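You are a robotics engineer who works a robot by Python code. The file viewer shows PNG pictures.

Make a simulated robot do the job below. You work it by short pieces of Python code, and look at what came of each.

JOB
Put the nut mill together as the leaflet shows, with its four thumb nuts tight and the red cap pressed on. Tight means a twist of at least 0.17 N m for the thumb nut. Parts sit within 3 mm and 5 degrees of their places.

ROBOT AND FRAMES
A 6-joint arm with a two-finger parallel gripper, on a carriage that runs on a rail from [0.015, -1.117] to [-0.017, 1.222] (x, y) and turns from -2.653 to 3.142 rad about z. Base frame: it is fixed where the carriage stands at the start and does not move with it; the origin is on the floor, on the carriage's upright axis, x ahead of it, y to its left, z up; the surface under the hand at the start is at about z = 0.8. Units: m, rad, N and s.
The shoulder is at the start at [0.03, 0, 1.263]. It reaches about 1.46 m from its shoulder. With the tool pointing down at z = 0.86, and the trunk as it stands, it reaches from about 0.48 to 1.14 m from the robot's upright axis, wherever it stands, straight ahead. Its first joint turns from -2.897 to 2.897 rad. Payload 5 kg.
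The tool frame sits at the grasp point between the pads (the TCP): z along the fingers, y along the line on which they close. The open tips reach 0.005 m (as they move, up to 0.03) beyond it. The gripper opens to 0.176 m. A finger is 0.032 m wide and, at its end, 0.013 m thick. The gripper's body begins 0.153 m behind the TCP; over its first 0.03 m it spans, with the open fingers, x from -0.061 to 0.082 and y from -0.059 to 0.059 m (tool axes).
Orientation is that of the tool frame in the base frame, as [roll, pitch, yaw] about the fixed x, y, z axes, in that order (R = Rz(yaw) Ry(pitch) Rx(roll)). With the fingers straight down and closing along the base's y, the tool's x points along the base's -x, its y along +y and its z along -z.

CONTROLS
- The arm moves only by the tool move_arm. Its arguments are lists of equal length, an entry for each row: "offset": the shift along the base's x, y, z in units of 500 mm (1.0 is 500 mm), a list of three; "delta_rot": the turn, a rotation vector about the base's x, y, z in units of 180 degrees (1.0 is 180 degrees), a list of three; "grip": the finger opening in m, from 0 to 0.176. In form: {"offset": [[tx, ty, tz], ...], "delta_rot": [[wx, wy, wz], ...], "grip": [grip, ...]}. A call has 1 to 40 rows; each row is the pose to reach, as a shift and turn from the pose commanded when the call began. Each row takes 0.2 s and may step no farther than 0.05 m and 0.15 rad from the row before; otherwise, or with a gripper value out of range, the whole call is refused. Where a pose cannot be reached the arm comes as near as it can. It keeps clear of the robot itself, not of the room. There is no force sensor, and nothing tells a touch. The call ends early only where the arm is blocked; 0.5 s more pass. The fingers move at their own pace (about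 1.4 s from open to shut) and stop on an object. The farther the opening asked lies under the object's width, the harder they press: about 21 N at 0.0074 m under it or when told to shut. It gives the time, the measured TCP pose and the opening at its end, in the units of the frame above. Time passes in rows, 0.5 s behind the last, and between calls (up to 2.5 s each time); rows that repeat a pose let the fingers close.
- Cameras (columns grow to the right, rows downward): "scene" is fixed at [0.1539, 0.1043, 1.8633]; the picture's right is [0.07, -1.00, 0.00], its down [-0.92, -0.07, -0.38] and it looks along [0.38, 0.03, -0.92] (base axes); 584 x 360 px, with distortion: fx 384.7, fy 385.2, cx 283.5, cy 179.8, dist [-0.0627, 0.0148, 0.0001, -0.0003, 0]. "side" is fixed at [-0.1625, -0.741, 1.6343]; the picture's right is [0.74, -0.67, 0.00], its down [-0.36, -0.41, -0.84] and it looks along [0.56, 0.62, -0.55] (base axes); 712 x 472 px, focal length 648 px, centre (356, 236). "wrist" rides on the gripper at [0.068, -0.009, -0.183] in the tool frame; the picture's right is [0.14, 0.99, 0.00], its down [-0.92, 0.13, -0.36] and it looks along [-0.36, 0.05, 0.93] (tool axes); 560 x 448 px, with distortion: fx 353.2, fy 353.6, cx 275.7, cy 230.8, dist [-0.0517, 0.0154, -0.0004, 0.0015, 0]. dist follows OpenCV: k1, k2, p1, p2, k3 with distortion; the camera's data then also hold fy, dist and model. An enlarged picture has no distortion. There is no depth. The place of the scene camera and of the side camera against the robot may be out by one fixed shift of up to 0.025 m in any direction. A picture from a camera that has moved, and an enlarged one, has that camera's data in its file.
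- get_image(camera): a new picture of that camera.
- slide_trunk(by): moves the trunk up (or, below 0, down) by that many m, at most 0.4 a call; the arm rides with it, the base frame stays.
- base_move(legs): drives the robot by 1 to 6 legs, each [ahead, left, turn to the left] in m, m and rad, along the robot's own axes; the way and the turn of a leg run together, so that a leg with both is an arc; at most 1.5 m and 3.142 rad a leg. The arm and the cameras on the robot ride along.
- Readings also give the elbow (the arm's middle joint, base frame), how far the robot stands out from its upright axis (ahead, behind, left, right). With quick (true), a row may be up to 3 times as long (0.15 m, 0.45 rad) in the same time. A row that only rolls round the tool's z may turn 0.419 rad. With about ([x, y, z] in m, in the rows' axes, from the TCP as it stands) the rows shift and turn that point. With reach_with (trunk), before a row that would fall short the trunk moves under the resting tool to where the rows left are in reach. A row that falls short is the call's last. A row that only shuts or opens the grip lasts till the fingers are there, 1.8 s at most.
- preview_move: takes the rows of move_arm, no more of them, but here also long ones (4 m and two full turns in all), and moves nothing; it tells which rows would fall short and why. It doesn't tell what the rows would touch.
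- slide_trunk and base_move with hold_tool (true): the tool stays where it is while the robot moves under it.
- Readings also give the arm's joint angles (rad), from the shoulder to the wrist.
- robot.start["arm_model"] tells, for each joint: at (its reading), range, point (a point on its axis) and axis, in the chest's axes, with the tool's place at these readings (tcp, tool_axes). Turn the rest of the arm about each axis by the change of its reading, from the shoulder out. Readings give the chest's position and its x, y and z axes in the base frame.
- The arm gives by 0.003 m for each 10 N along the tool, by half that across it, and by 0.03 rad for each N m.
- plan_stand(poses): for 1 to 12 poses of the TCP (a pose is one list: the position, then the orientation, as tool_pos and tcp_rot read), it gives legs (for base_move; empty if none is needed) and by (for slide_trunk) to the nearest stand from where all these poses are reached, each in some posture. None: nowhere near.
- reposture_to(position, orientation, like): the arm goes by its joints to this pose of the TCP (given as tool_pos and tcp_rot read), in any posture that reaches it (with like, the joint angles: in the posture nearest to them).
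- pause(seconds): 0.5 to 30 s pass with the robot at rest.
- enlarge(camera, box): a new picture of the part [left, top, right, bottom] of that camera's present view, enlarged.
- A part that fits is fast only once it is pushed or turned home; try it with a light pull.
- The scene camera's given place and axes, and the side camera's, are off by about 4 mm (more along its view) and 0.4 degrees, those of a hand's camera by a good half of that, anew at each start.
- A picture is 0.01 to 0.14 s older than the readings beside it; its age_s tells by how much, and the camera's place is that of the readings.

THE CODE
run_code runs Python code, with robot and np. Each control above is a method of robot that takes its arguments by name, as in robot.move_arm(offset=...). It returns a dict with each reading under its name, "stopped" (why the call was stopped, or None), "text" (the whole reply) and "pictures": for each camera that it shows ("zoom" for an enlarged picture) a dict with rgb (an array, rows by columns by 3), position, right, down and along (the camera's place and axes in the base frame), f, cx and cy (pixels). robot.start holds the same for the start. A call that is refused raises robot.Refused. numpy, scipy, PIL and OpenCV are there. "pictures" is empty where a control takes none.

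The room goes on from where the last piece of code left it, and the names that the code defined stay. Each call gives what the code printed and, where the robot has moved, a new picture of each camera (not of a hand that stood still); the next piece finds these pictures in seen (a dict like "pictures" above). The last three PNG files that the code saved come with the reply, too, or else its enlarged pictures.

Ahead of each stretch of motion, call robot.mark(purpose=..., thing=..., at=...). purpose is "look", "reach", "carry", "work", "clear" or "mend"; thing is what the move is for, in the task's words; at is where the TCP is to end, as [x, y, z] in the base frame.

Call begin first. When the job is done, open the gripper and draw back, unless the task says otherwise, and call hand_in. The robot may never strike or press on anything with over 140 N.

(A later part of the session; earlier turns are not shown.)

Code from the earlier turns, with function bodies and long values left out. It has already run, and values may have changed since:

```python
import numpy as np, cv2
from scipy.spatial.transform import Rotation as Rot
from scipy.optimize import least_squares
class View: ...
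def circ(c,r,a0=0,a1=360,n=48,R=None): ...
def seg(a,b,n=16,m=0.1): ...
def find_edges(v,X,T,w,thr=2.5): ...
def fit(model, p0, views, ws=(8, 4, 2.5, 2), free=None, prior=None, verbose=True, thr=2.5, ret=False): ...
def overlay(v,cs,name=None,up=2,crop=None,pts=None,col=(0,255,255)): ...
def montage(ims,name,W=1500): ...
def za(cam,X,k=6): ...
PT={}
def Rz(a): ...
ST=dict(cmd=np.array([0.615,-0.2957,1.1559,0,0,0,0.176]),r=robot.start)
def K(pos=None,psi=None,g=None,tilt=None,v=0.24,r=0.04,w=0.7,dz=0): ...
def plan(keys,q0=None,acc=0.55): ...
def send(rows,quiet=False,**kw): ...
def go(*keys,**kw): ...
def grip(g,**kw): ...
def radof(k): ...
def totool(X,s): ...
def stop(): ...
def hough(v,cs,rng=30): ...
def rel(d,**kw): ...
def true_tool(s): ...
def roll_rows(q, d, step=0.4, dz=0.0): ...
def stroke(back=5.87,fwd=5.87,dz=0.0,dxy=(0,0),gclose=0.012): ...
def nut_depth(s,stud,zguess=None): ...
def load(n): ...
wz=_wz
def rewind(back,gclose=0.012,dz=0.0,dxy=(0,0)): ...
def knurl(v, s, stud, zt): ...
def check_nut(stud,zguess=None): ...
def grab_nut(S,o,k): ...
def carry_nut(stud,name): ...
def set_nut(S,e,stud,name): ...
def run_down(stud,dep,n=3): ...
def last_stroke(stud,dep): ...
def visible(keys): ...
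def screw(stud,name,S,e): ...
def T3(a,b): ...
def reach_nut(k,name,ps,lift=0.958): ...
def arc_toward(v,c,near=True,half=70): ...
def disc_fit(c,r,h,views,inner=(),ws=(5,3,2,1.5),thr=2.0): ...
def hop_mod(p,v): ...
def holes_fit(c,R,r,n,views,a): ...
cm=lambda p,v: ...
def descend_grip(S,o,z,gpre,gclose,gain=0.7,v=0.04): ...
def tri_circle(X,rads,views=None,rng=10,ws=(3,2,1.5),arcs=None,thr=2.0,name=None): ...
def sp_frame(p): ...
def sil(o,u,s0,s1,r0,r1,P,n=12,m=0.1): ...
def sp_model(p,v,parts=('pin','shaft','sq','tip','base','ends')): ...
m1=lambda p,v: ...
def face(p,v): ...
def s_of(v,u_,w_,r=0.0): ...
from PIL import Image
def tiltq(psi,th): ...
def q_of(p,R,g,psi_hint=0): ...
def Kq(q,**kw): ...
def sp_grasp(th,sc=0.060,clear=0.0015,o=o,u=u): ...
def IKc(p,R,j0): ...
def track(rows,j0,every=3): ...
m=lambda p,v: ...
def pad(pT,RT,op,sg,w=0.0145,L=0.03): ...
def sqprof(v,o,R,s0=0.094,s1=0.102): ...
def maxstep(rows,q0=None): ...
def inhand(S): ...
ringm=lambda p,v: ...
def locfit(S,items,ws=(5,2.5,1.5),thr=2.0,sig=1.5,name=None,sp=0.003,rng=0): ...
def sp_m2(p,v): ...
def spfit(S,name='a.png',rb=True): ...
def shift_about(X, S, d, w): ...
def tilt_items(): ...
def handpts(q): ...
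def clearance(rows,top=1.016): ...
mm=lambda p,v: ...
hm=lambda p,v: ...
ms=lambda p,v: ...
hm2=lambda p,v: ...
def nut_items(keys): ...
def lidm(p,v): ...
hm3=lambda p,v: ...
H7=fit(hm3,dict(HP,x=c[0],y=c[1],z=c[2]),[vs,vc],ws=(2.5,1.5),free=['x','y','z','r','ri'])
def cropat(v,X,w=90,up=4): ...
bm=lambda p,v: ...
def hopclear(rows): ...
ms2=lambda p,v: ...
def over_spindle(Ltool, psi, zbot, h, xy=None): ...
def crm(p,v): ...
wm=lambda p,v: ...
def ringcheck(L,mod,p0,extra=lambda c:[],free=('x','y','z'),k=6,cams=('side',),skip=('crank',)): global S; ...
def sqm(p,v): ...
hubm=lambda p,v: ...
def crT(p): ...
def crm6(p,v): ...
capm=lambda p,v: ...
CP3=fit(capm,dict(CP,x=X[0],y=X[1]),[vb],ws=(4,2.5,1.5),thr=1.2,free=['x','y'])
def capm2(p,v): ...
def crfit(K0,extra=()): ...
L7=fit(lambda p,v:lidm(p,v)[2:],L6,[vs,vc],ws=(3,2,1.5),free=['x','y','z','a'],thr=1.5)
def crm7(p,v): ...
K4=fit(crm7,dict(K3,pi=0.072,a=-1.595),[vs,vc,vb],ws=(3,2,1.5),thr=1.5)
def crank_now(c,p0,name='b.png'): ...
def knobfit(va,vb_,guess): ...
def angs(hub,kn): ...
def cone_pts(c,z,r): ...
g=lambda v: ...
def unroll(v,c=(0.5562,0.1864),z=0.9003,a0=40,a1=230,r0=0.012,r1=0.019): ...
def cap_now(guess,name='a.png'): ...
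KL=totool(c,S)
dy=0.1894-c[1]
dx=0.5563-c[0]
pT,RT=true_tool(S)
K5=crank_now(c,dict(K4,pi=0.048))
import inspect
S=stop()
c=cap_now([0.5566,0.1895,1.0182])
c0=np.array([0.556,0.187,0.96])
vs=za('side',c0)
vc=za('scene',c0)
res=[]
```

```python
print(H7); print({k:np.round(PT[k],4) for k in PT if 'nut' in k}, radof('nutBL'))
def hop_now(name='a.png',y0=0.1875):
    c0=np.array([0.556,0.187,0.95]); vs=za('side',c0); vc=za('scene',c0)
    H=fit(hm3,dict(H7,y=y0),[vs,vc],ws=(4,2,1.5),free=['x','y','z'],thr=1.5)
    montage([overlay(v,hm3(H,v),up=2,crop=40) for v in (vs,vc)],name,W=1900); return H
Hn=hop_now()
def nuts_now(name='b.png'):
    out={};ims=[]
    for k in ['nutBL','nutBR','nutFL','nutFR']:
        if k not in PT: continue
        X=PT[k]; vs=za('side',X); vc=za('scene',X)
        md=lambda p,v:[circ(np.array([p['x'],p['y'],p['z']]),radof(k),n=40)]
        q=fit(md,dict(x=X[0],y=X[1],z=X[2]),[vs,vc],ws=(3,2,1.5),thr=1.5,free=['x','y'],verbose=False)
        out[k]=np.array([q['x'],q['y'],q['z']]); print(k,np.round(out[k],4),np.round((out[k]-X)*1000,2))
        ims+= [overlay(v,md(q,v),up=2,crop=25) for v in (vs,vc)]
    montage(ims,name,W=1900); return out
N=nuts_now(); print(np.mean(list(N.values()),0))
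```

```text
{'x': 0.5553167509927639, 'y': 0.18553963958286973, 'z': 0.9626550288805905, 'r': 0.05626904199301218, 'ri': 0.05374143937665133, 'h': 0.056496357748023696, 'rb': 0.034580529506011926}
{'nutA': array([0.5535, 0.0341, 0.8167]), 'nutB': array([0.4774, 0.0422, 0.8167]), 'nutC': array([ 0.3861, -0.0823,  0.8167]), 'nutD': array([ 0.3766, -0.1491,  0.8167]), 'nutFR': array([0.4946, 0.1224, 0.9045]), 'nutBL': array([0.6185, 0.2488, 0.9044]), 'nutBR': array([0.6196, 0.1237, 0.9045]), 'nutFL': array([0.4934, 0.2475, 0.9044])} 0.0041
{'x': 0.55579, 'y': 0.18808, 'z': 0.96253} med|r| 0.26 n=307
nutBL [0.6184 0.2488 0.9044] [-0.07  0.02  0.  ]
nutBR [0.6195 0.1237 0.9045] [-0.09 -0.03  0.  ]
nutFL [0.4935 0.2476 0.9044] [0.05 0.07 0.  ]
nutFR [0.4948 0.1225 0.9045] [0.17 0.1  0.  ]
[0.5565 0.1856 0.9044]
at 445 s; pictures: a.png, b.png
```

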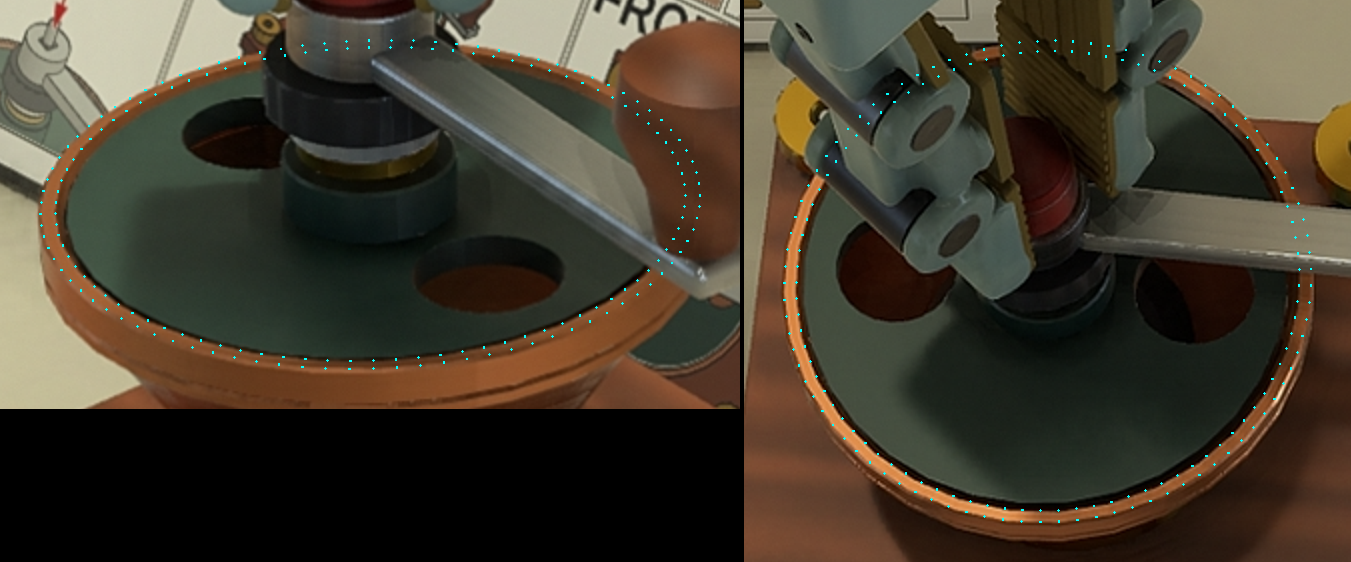

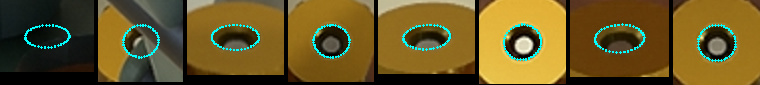

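```python
def lid_now(y0=0.1875,name='b.png'):
    c0=np.array([0.556,0.187,0.96]); vs=za('side',c0); vc=za('scene',c0); best=None
    for dy in (-0.0015,-0.0007,0,0.0007,0.0015):
        L,obs=fit(lambda p,v:lidm(p,v)[2:],dict(L7,y=y0+dy),[vs,vc],ws=(3,2,1.5),free=['x','y','z','a'],thr=1.5,verbose=False,ret=True)
        sc=0
        for v,e,n,ok in obs:
            X=np.concatenate([q[0] for q in lidm(L,v)[2:]]); sc+=(abs(((v.proj(X)-e)*n).sum(1))[ok]<0.6).sum()
        if best is None or sc>best[0]: best=(sc,L)
    L=best[1]; bh=None
    for dy in (-0.001,0,0.001):
        H,obs=fit(hm3,dict(H7,x=0.5558,y=L['y']+dy),[vs,vc],ws=(3,2,1.5),free=['x','y','z'],thr=1.5,verbose=False,ret=True)
        sc=0
        for v,e,n,ok in obs:
            X=np.concatenate([q[0] for q in hm3(H,v)]); sc+=(abs(((v.proj(X)-e)*n).sum(1))[ok]<0.6).sum()
        if bh is None or sc>bh[0]: bh=(sc,H)
    H=bh[1]; cc=np.array([0.5565,0.1856])
    print('lid',np.round([L['x'],L['y'],L['z']],4),'off',np.round((np.array([L['x'],L['y']])-cc)*1e3,2),best[0],'| hopper',np.round([H['x'],H['y'],H['z']],4),'off',np.round((np.array([H['x'],H['y']])-cc)*1e3,2),bh[0])
    montage([overlay(v,lidm(L,v)[2:]+hm3(H,v),up=2,crop=40) for v in (vs,vc)],name,W=1900); return L,H
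robot.mark(purpose='mend',thing='hopper and lid',at=[0.5577,0.1868,1.0292])
r=go(rel([0,-0.0052,0],v=0.02))
S=stop(); P,R=true_tool(S); print(P)
c=cap_now(P+R@KL); print(c)
L,H=lid_now(0.1872)
```

```text
t=445.9 pos [0.5586 0.188  1.0283] err mm [-0.2  2.4 -0.6] rot err mrad [ 3.4 -2.2  1.4] open 0.0211 j [0.536, 0.318, 0.0, 1.998, 0.005, 0.826, 1.744] 
[0.5581 0.1878 1.0282]
{'x': 0.55717, 'y': 0.187, 'z': 1.01761} med|r| 0.52 n=157
[0.5572 0.187  1.0176]
lid [0.556  0.1875 0.9616] off [-0.48  1.88] 189 | hopper [0.5557 0.188  0.9626] off [-0.81  2.44] 236
at 446 s; pictures: scene, wrist, side, a.png, b.png
```

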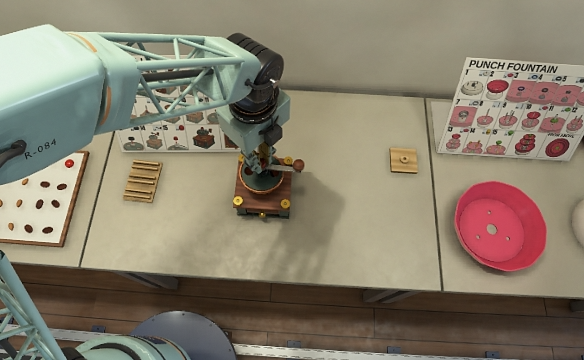

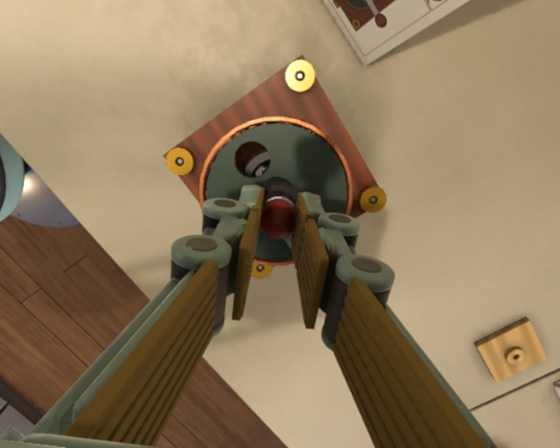

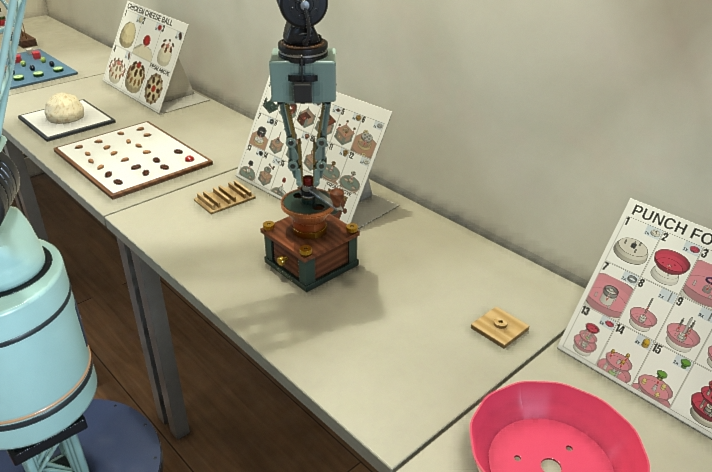

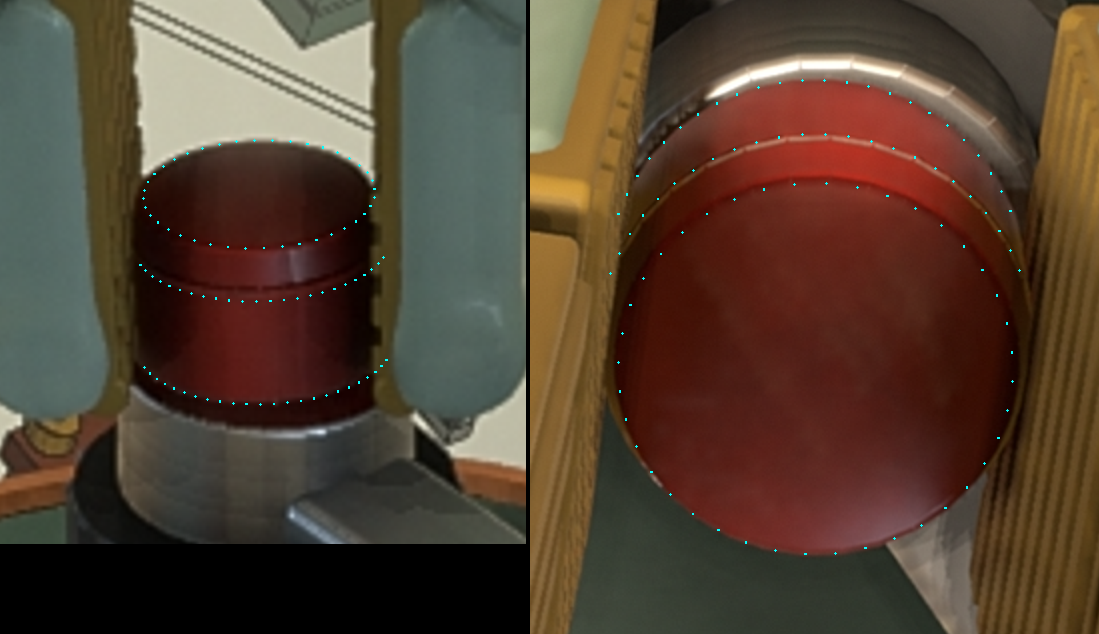

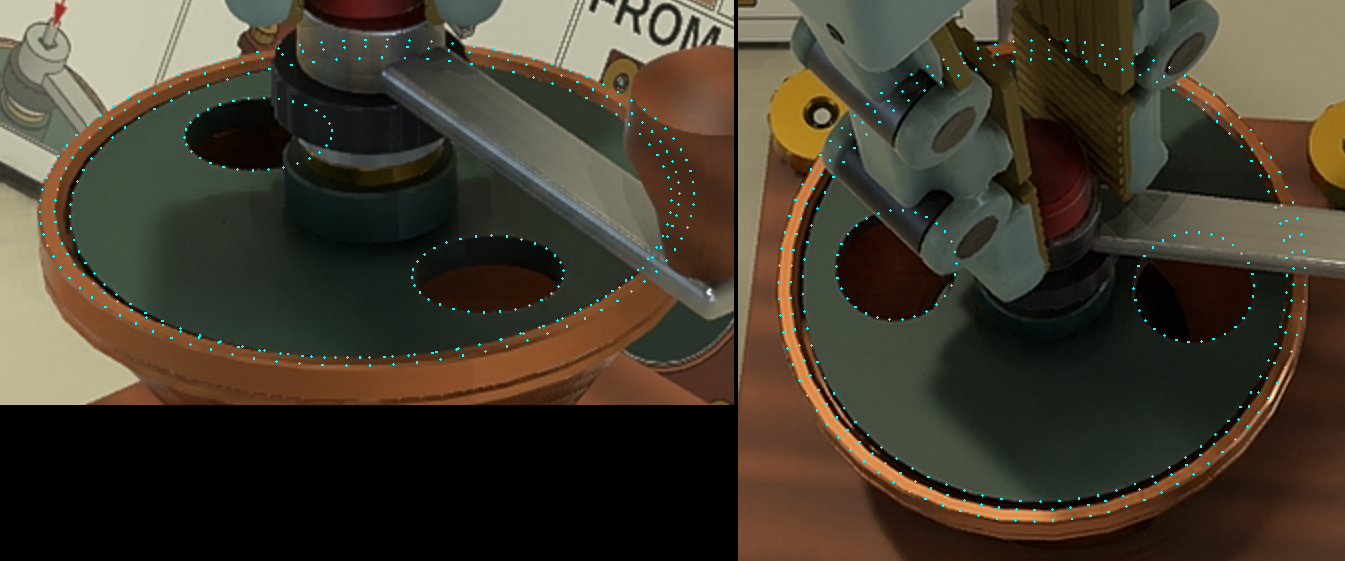

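```python
print(K4); print(K5)
p=crank_now(c,dict(K4,a=-np.pi/2+0.0102-0.024,pi=0.066))
```

```text
{'x': 0.5564437444159048, 'y': 0.18484038603050632, 'z': 1.0031190771970477, 'a': -1.5899875316047387, 'ro': 0.004349079178331306, 'pi': 0.08005685587402282}
{'x': 0.5566572850434339, 'y': 0.18695067430736206, 'z': 1.0032716090212783, 'a': -1.5912311013098268, 'ro': -0.013036365327116294, 'pi': 0.04054336847199969}
crank [0.5566 0.186  1.0032] yaw,roll,pitch [-1.52 -0.09  3.81] total 4.10 111 knob [0.5552 0.0945 1.023 ]
{'x': 0.55607, 'y': 0.18741, 'z': 0.96163, 'a': -1.57556} med|r| 0.29 n=240
at 446 s; pictures: b.png
```

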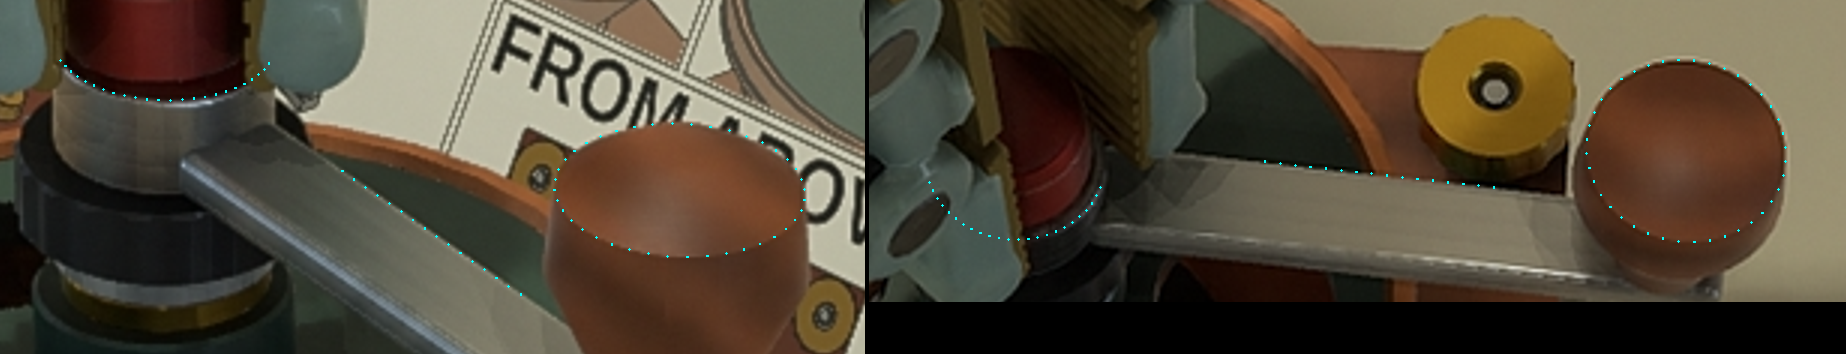

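```python
r=go(rel([0,-0.0015,0],v=0.02))
S=stop(); P,R=true_tool(S); print(P)
c=cap_now(P+R@KL); print(c)
L,H=lid_now(0.1868)
```

```text
t=446.6 pos [0.56   0.1852 1.0293] err mm [1.2 1.1 0.4] rot err mrad [ 4.  -0.   2.4] open 0.0211 j [0.536, 0.321, 0.0, 1.991, 0.005, 0.833, 1.742] 
[0.5584 0.1856 1.0289]
{'x': 0.5575, 'y': 0.18471, 'z': 1.01826} med|r| 0.33 n=160
[0.5575 0.1847 1.0183]
lid [0.5565 0.1864 0.9616] off [0.01 0.81] 190 | hopper [0.5562 0.187  0.9627] off [-0.26  1.45] 232
at 447 s; pictures: scene, wrist, side, a.png, b.png
```

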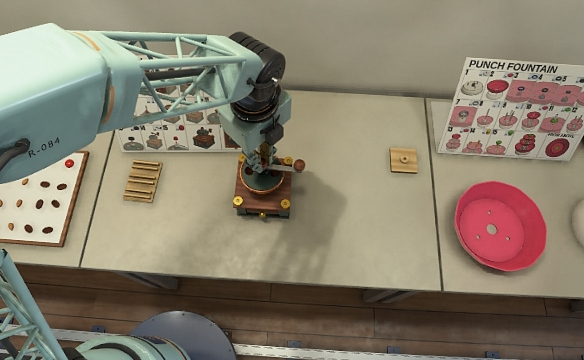

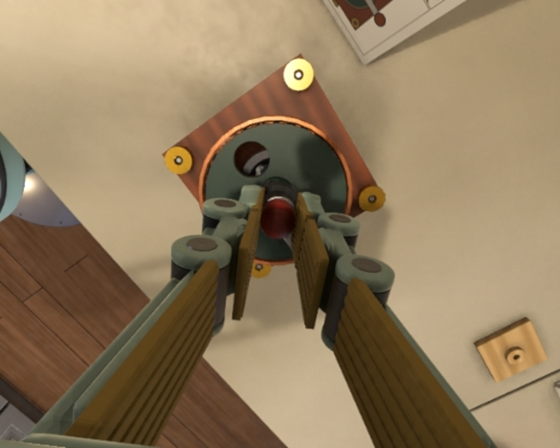

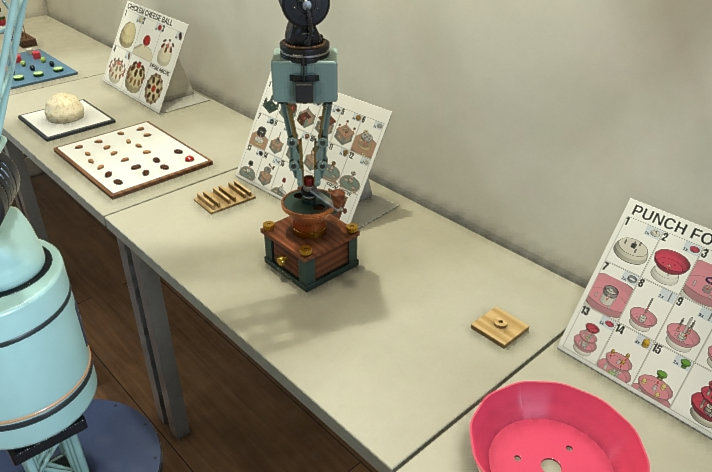

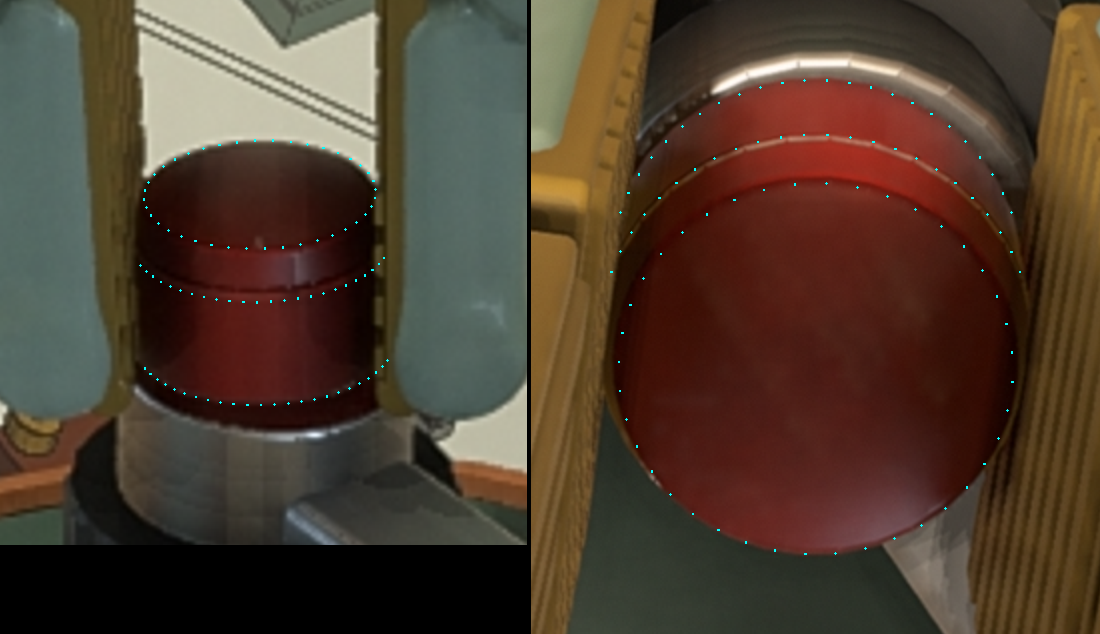

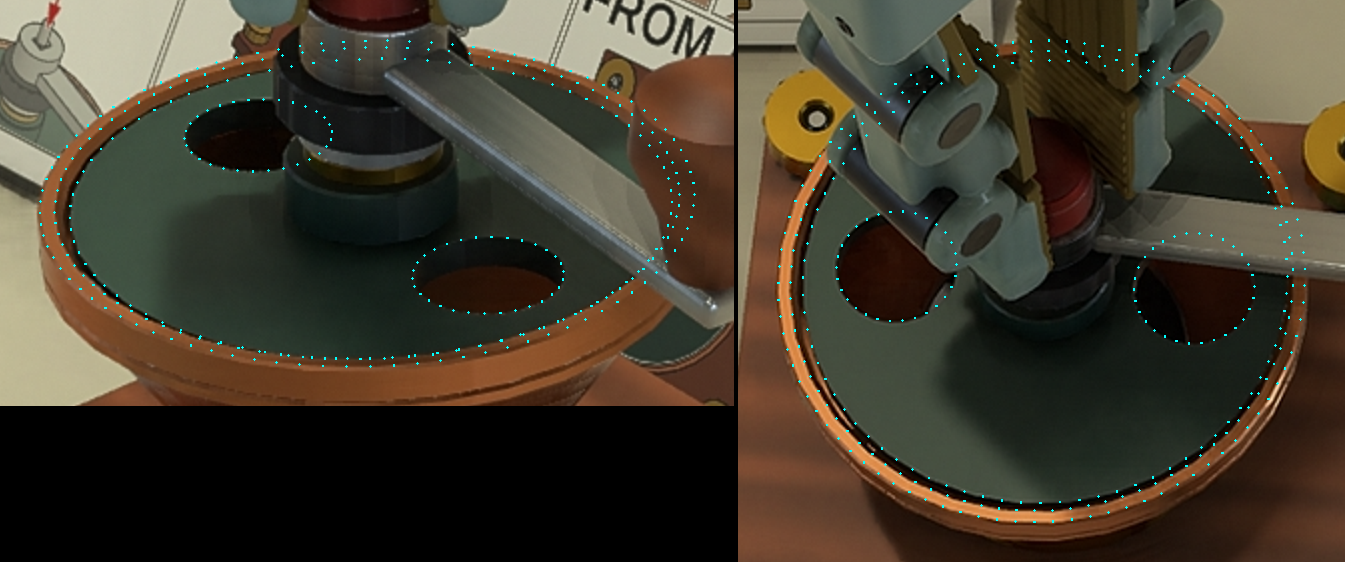

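```python
robot.mark(purpose='mend',thing='lid',at=[0.5578,0.1900,1.0292])
r=go(rel([0,0.0049,0],v=0.02))
S=stop(); P,R=true_tool(S); print(P)
c=cap_now(P+R@KL); print(c)
L,H=lid_now(0.1872)
```

```text
t=447.5 pos [0.5583 0.189  1.0291] err mm [-0.5 -0.   0.2] rot err mrad [-6.5 -4.4  2.4] open 0.0211 j [0.529, 0.312, 0.0, 2.005, -0.005, 0.817, 1.756] 
[0.5574 0.1898 1.0288]
{'x': 0.55663, 'y': 0.18878, 'z': 1.01814} med|r| 0.38 n=154
[0.5566 0.1888 1.0181]
lid [0.5567 0.1874 0.9615] off [0.16 1.83] 166 | hopper [0.5562 0.1871 0.9626] off [-0.25  1.46] 238
at 448 s; pictures: scene, wrist, side, a.png, b.png
```

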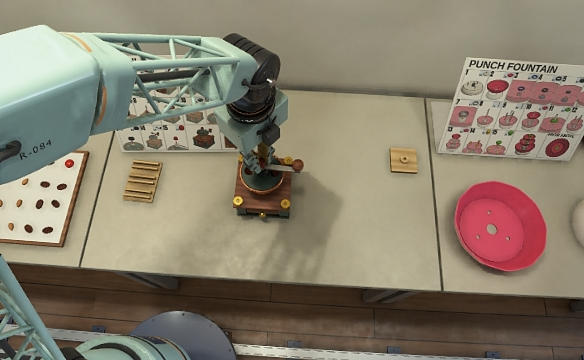

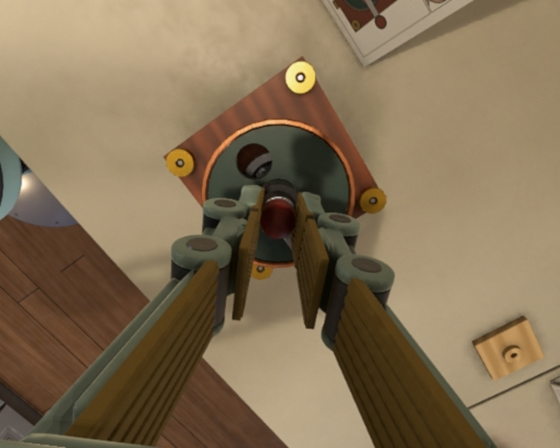

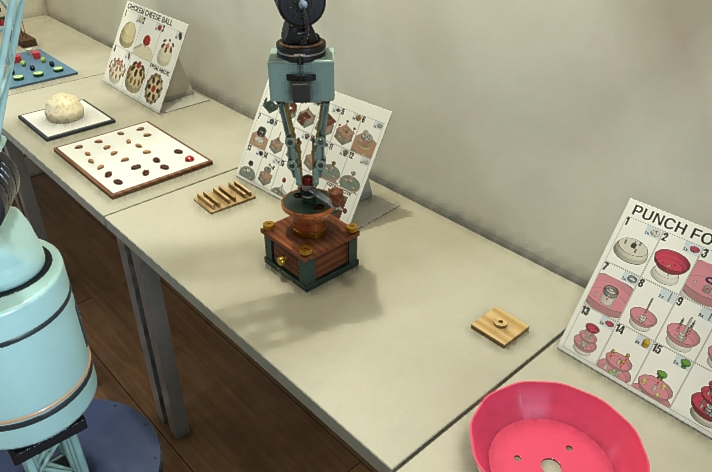

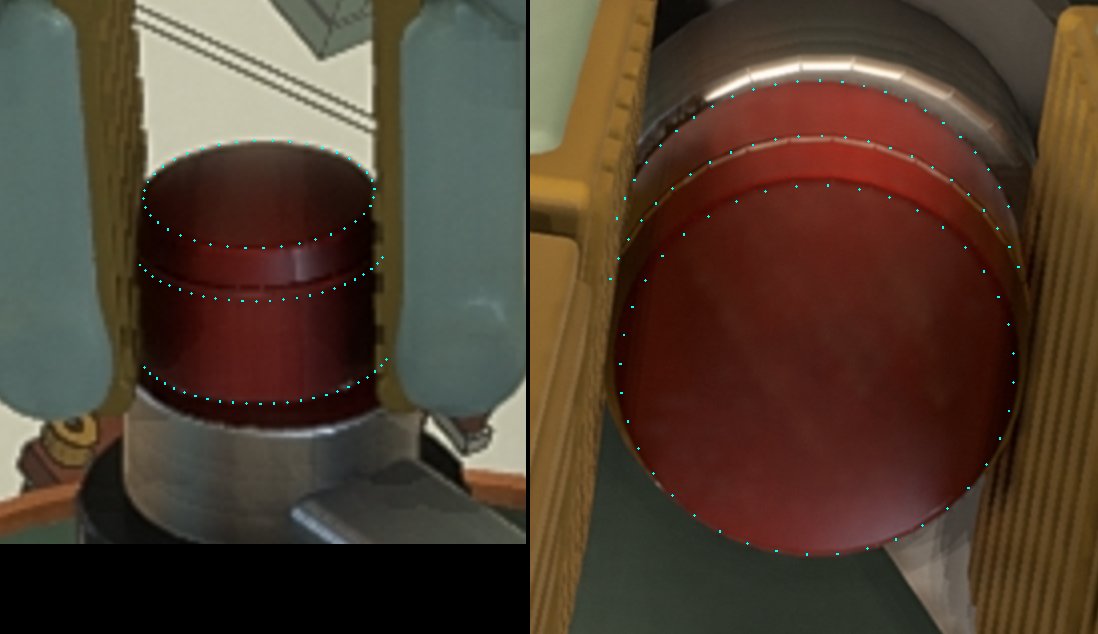

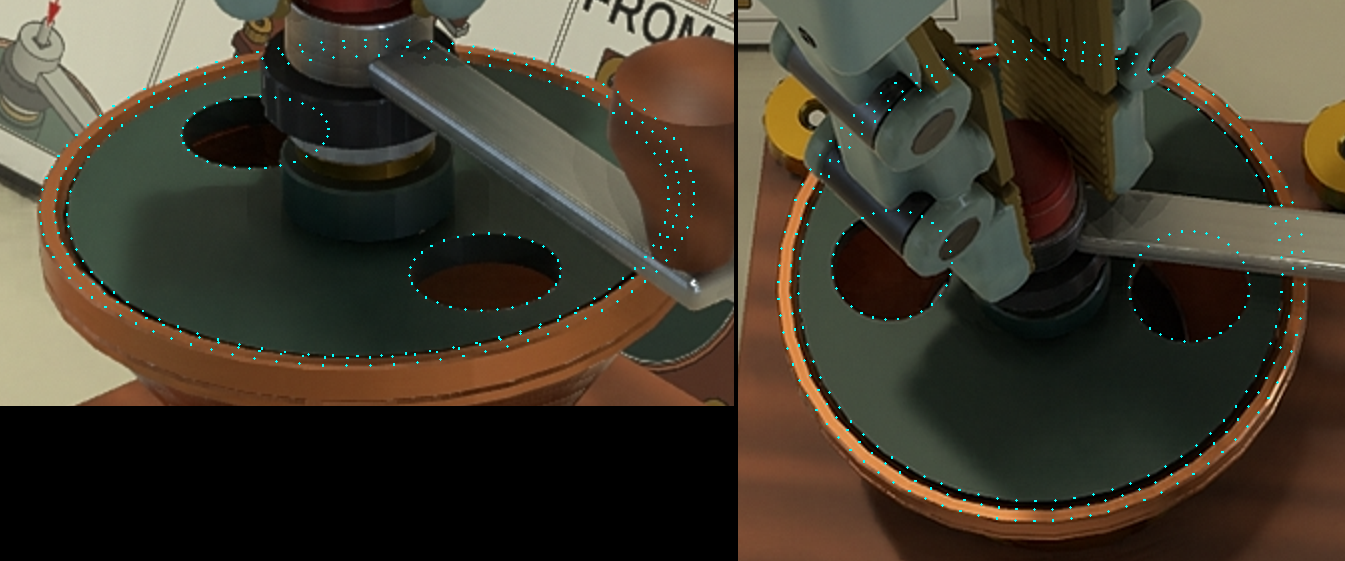

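```python
robot.mark(purpose='clear',thing='red cap',at=[0.5577,0.1880,1.0290])
r=go(rel([0,-0.0020,0],v=0.01))
r=grip(0.044)
S=stop(); P,R=true_tool(S); print(P)
c=cap_now([0.5566,0.1866,1.018],name='c.png'); print(c)
L,H=lid_now(0.1872,name='a.png')
p=crank_now(c,dict(K4,a=-np.pi/2+0.0102-0.024,pi=0.07))
```

```text
t=448.9 pos [0.5584 0.1881 1.0306] err mm [-0.4  1.1  1.7] rot err mrad [-3.1 -2.1  2.4] open 0.0211 j [0.532, 0.312, 0.0, 1.998, 0.0, 0.826, 1.749] 
t=450.0 pos [0.5585 0.1881 1.0305] err mm [-0.3  1.1  1.6] rot err mrad [-3.1 -2.1  2.4] open 0.0445 j [0.532, 0.312, 0.0, 1.998, 0.0, 0.826, 1.749] 
[0.5574 0.189  1.0305]
{'x': 0.55603, 'y': 0.18704, 'z': 1.01787} med|r| 0.44 n=159
[0.556  0.187  1.0179]
lid [0.5566 0.1875 0.9616] off [0.06 1.91] 163 | hopper [0.5563 0.1871 0.9626] off [-0.24  1.46] 232
crank [0.5561 0.186  1.0031] yaw,roll,pitch [-1.97  0.24  3.36] total 3.91 114 knob [0.5537 0.0947 1.0236]
{'x': 0.55499, 'y': 0.18511, 'z': 0.96317, 'a': -1.57689} med|r| 0.59 n=212
at 450 s; pictures: scene, wrist, side, c.png, a.png, b.png
```

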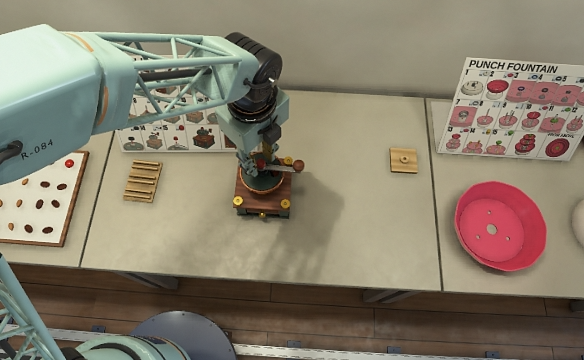

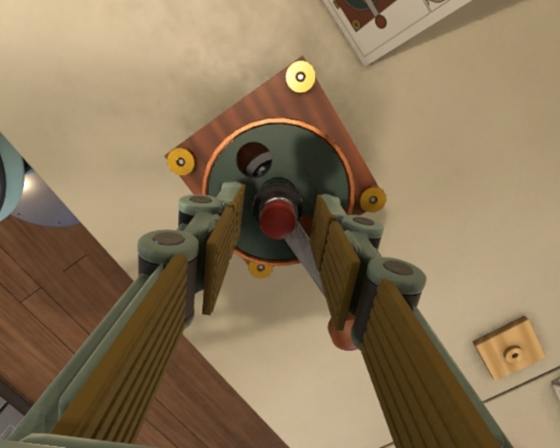

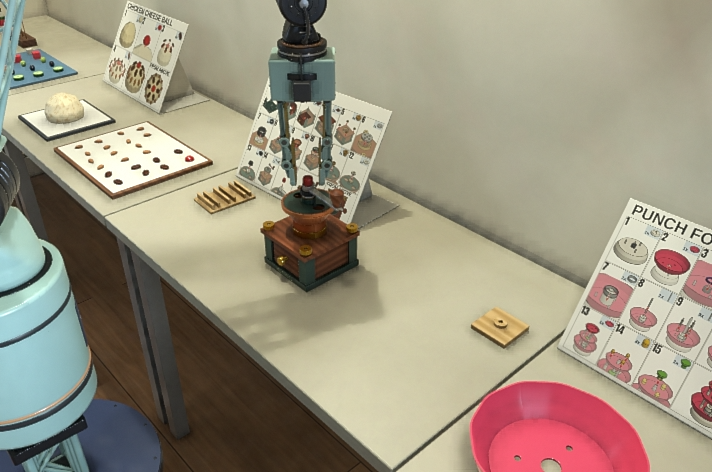

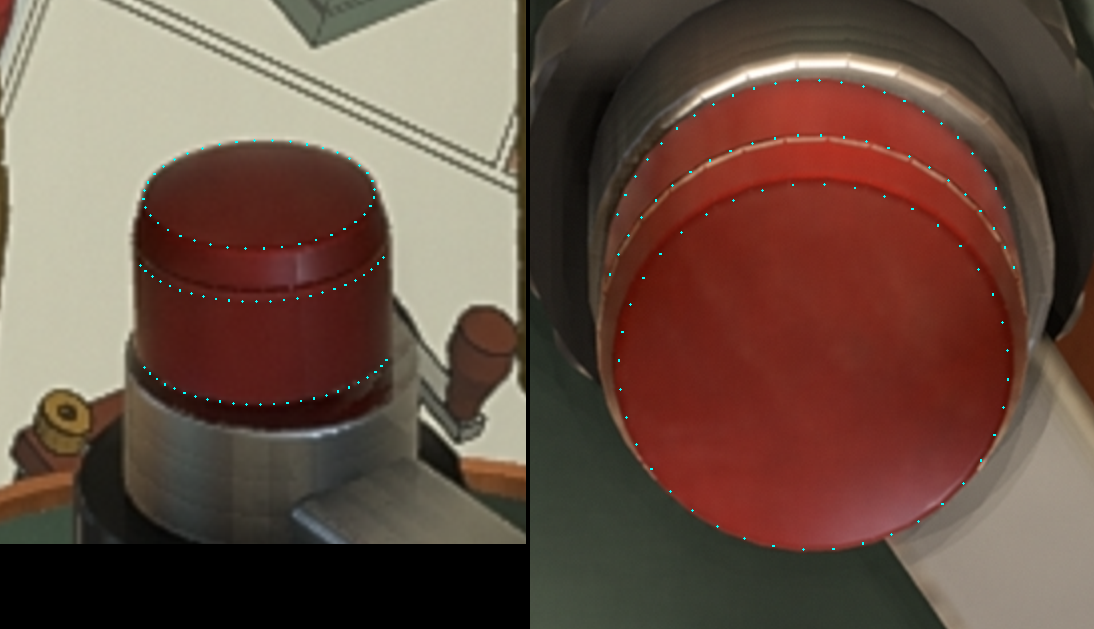

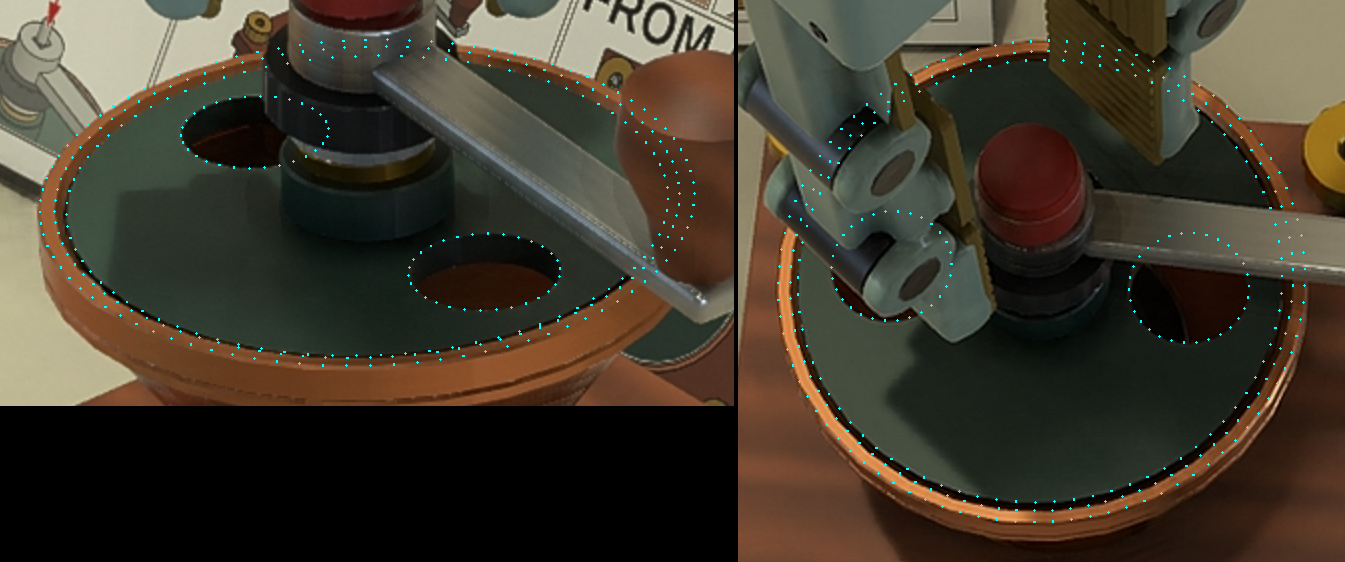

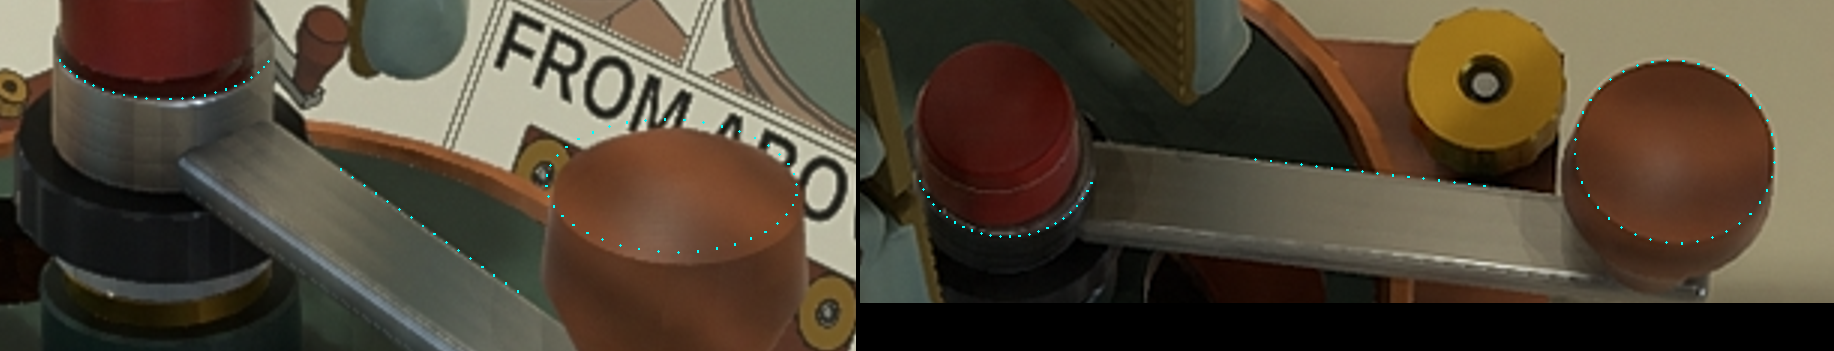

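```python
def crank2(hub0=(0.5561,0.1860,1.0031),name='a.png'):
    X=np.array([0.554,0.0945,1.022]); va=za('side',X); vb_=za('scene',X)
    sc,kn=knobfit(va,vb_,[0.554,0.0945,1.022,0.075]); print('knob',np.round(kn,4),sc)
    h=np.array(hub0); v1=za('side',h); v2=za('scene',h)
    def hm_(p,v):
        c=np.array([p['x'],p['y'],p['z']]); R=Rz(-np.pi/2)@Rot.from_euler('y',0.075).as_matrix()
        az=np.degrees(np.arctan2(*(R.T@(v.pose()[0]-c))[[1,0]])); return [circ(c,0.01247,az-85,az+85,n=40,R=R)]
    q=fit(hm_,dict(x=h[0],y=h[1],z=h[2]),[v1,v2],ws=(2,1.5),thr=1.5,verbose=False); hub=np.array([q['x'],q['y'],q['z']]); print('hub',np.round(hub,4))
    print('yaw,pitch',angs(hub,kn),'with hub0',angs(h,kn))
    km=[circ(kn,0.01343,n=40,R=Rz(-np.pi/2)@Rot.from_euler('y',0.075).as_matrix())]
    montage([overlay(v,km,up=3,crop=30) for v in (va,vb_)]+[overlay(v,hm_(q,v),up=3,crop=30) for v in (v1,v2)],name,W=1900)
    return hub,kn
hub,kn=crank2()
```

```text
knob [0.5546 0.0948 1.0219] 64
hub [0.556  0.1861 1.0032]
yaw,pitch (array([-1.44,  4.43]), np.float64(93.26)) with hub0 (array([-1.53,  4.37]), np.float64(93.18))
at 450 s; pictures: a.png
```

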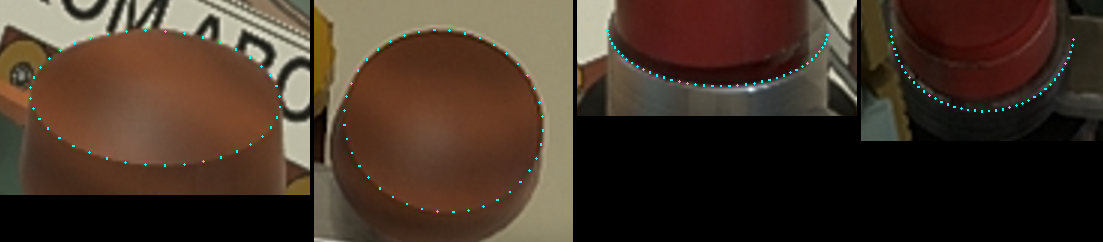

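```python
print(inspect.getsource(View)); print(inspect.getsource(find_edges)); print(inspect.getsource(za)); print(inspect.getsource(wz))
Xm=np.array([0.5552,0.137,0.9915])
V3=[za('side',Xm),za('scene',Xm),wz(Xm,3)]
from PIL import Image
ims=[Image.fromarray(v.rgb) if hasattr(v,'rgb') else None for v in V3]
print([getattr(v,'__dict__',{}).keys() for v in V3][0])
```

```text
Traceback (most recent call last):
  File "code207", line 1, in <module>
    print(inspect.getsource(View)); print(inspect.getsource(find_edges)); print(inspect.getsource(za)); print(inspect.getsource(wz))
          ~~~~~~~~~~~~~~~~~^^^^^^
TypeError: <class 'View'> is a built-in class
at 450 s; pictures: none, as the robot has not moved
```

```python
Xm=np.array([0.5552,0.137,0.9915])
V3=[za('side',Xm),za('scene',Xm),wz(Xm,4)]
pc_=dict(x=hub[0],y=hub[1],z=hub[2],a=-np.pi/2+0.0102-np.radians(1.44),ro=0,pi=np.radians(4.43))
c_,R_=crT(pc_)
cs=[seg(c_+R_@[0.018,sy,sz],c_+R_@[0.085,sy,sz],20) for sy in (-0.007,0.007) for sz in (-0.0078,)]
montage([overlay(v,cs,up=3,crop=40) for v in V3],'a.png',W=1900)
for v in V3: print(v.pose()[0], v.__dict__.keys())
```

```text
[-0.1505 -0.74    1.6312] dict_keys(['cam', 'img', 'P0', 'R0', 'f', 'fy', 'cx', 'cy', 'dist', '_sm', 'dP'])
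[0.1636 0.1009 1.8571] dict_keys(['cam', 'img', 'P0', 'R0', 'f', 'fy', 'cx', 'cy', 'dist', '_sm', 'dP'])
[0.5943 0.2483 1.2146] dict_keys(['cam', 'img', 'P0', 'R0', 'f', 'fy', 'cx', 'cy', 'dist', '_sm', 'dP', 'stop'])
at 450 s; pictures: a.png
```

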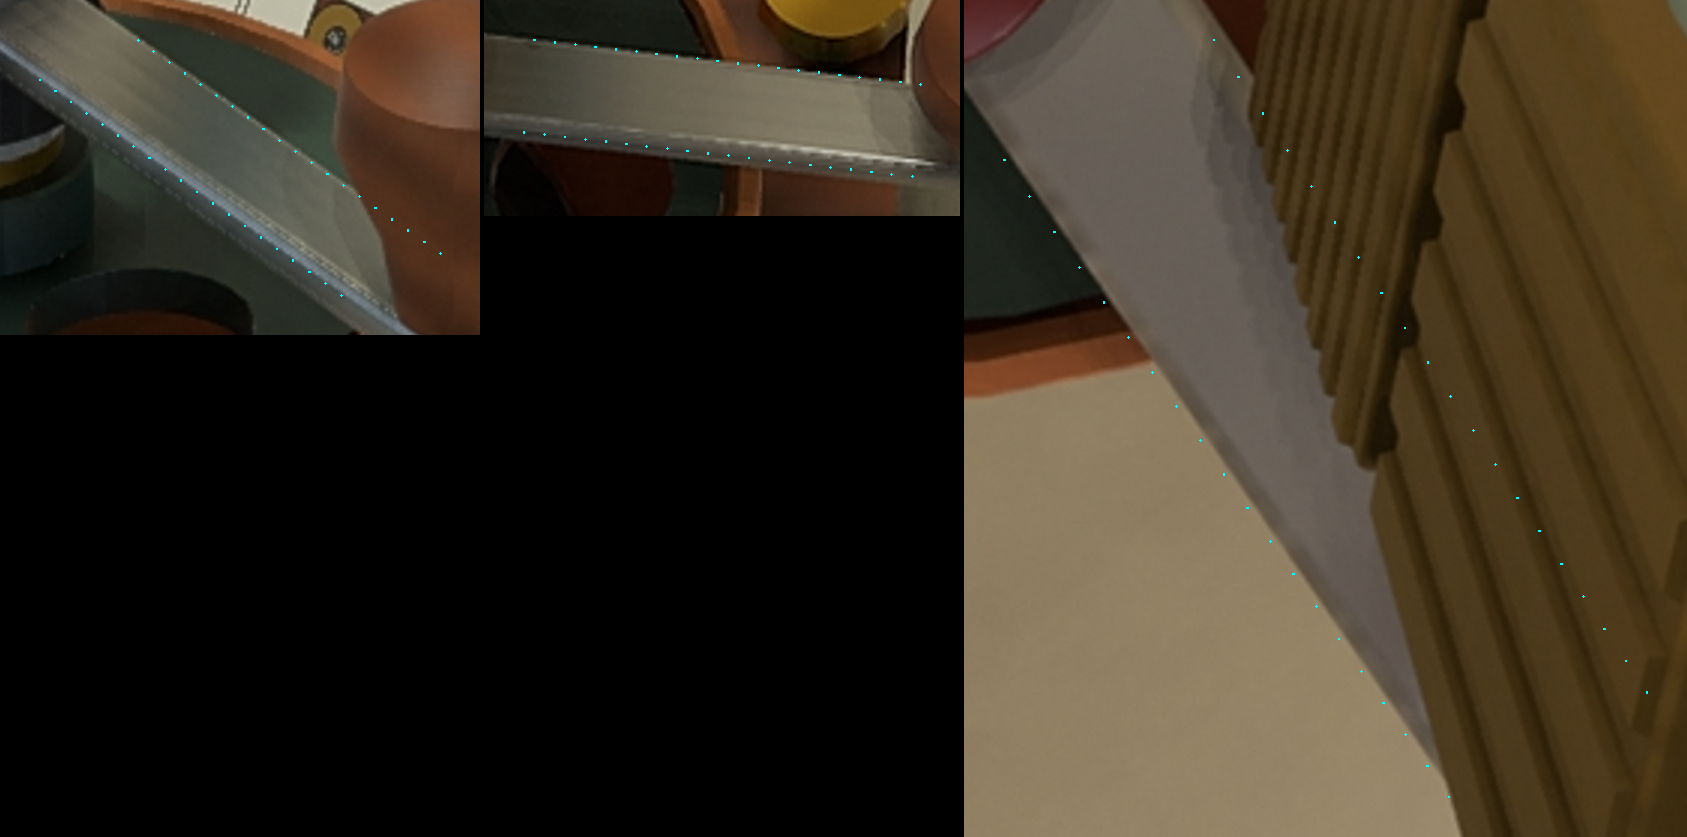

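```python
from scipy.ndimage import map_coordinates, gaussian_filter
def edge_line(v,sy,sz,s0,s1,w=3.0,n=80):
    X=np.array([c_+R_@[s,sy,sz] for s in np.linspace(s0,s1,n)]); u=v.proj(X); t=u[-1]-u[0]; t/=np.linalg.norm(t); nn=np.array([-t[1],t[0]])
    I=gaussian_filter(v.img.astype(float),(0.7,0.7,0)); o=np.arange(-w,w+0.01,0.1); E=[];Wt=[]
    for q in u:
        pts=q+o[:,None]*nn; pr=np.stack([map_coordinates(I[...,k],[pts[:,1],pts[:,0]],order=3,prefilter=False) for k in range(3)],1)
        g_=np.linalg.norm(np.gradient(pr,0.1,axis=0),axis=1); k=g_.argmax(); E.append(o[k]); Wt.append(g_[k]*(0<k<len(o)-1))
    E=np.array(E);Wt=np.array(Wt); ok=Wt>2; a=np.linspace(-1,1,n)
    r=least_squares(lambda p:(p[0]+p[1]*a-E)[ok],[np.median(E[ok]),0],loss='cauchy',f_scale=0.25)
    p0=u[0]+nn*(r.x[0]-r.x[1]); p1=u[-1]+nn*(r.x[0]+r.x[1])
    d0=np.ravel(v.ray(*p0)[-1] if isinstance(v.ray(*p0),tuple) else v.ray(*p0)); d1=np.ravel(v.ray(*p1)[-1] if isinstance(v.ray(*p1),tuple) else v.ray(*p1))
    N=np.cross(d0,d1); N/=np.linalg.norm(N)
    print(v.cam,sy,'off %.2f slope %.2f med %.2f n %d len %.0f'%(r.x[0],r.x[1],np.median(abs(r.fun)),ok.sum(),np.linalg.norm(u[-1]-u[0])),'angle out of plane deg %.2f'%np.degrees(N@R_[:,0]),np.round(N,2))
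    return N,np.linalg.norm(u[-1]-u[0])
Ns=[edge_line(V3[0],0.0069,-0.0078,0.016,0.060),edge_line(V3[0],-0.0068,-0.0102,0.016,0.088,w=2.5),
    edge_line(V3[1],0.007,-0.0078,0.016,0.080),edge_line(V3[1],-0.007,-0.0100,0.018,0.085,w=2.5),
    edge_line(V3[2],-0.0064,-0.0078,0.014,0.078,w=4)]
def solve(idx):
    A=np.array([Ns[i][0] for i in idx]); d=np.linalg.svd(A)[2][-1]; d*=np.sign(-d[1])
    return np.round(np.degrees([np.arctan2(d[1],d[0])+np.pi/2-0.0102,-np.arcsin(d[2])]),2)
for idx in [(0,2),(1,3),(0,4),(1,4),(0,1,2,3,4)]: print(idx,solve(idx))
```

```text
side 0.0069 off -1.36 slope -0.14 med 0.07 n 80 len 100 angle out of plane deg 0.11 [-0.71  0.06 -0.7 ]
side -0.0068 off 1.64 slope 0.16 med 0.15 n 61 len 166 angle out of plane deg -0.07 [-0.72  0.07 -0.69]
scene 0.007 off -0.56 slope 0.12 med 0.07 n 77 len 155 angle out of plane deg -0.09 [-0.91  0.05 -0.42]
scene -0.007 off 0.25 slope 0.10 med 0.05 n 74 len 162 angle out of plane deg -0.07 [-0.91  0.05 -0.4 ]
wrist -0.0064 off 1.13 slope 0.05 med 0.09 n 75 len 315 angle out of plane deg -0.03 [-0.98 -0.    0.2 ]
(0, 2) [-1.76  3.95]
(1, 3) [-1.5   4.46]
(0, 4) [-1.44  4.27]
(1, 4) [-1.49  4.48]
(0, 1, 2, 3, 4) [-1.5   4.38]
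at 450 s; pictures: none, as the robot has not moved
```

```python
robot.mark(purpose='clear',thing='nut mill',at=[0.47,0.30,1.20])
q=ST['cmd']
rows=plan([K([q[0],q[1],1.11],v=0.15,r=0.03),K([0.47,0.30,1.20],g=0.06)])
print(np.round(np.array(rows)[:,[0,1,2,6]],3))
r=send(rows)
```

```text
[[0.559 0.187 1.04  0.044]
 [0.559 0.187 1.066 0.044]
 [0.558 0.188 1.093 0.044]
 [0.55  0.198 1.117 0.046]
 [0.535 0.217 1.134 0.048]
 [0.513 0.246 1.157 0.052]
 [0.49  0.274 1.179 0.056]
 [0.475 0.293 1.195 0.059]
 [0.47  0.3   1.2   0.06 ]]
t=452.3 pos [0.4683 0.3    1.2017] err mm [-1.7  0.   1.7] rot err mrad [-5.1 -4.3  0.4] open 0.0593 j [0.426, -0.003, 0.0, 2.014, -0.003, 1.124, 1.857]
at 452 s; pictures: scene, wrist, side
```

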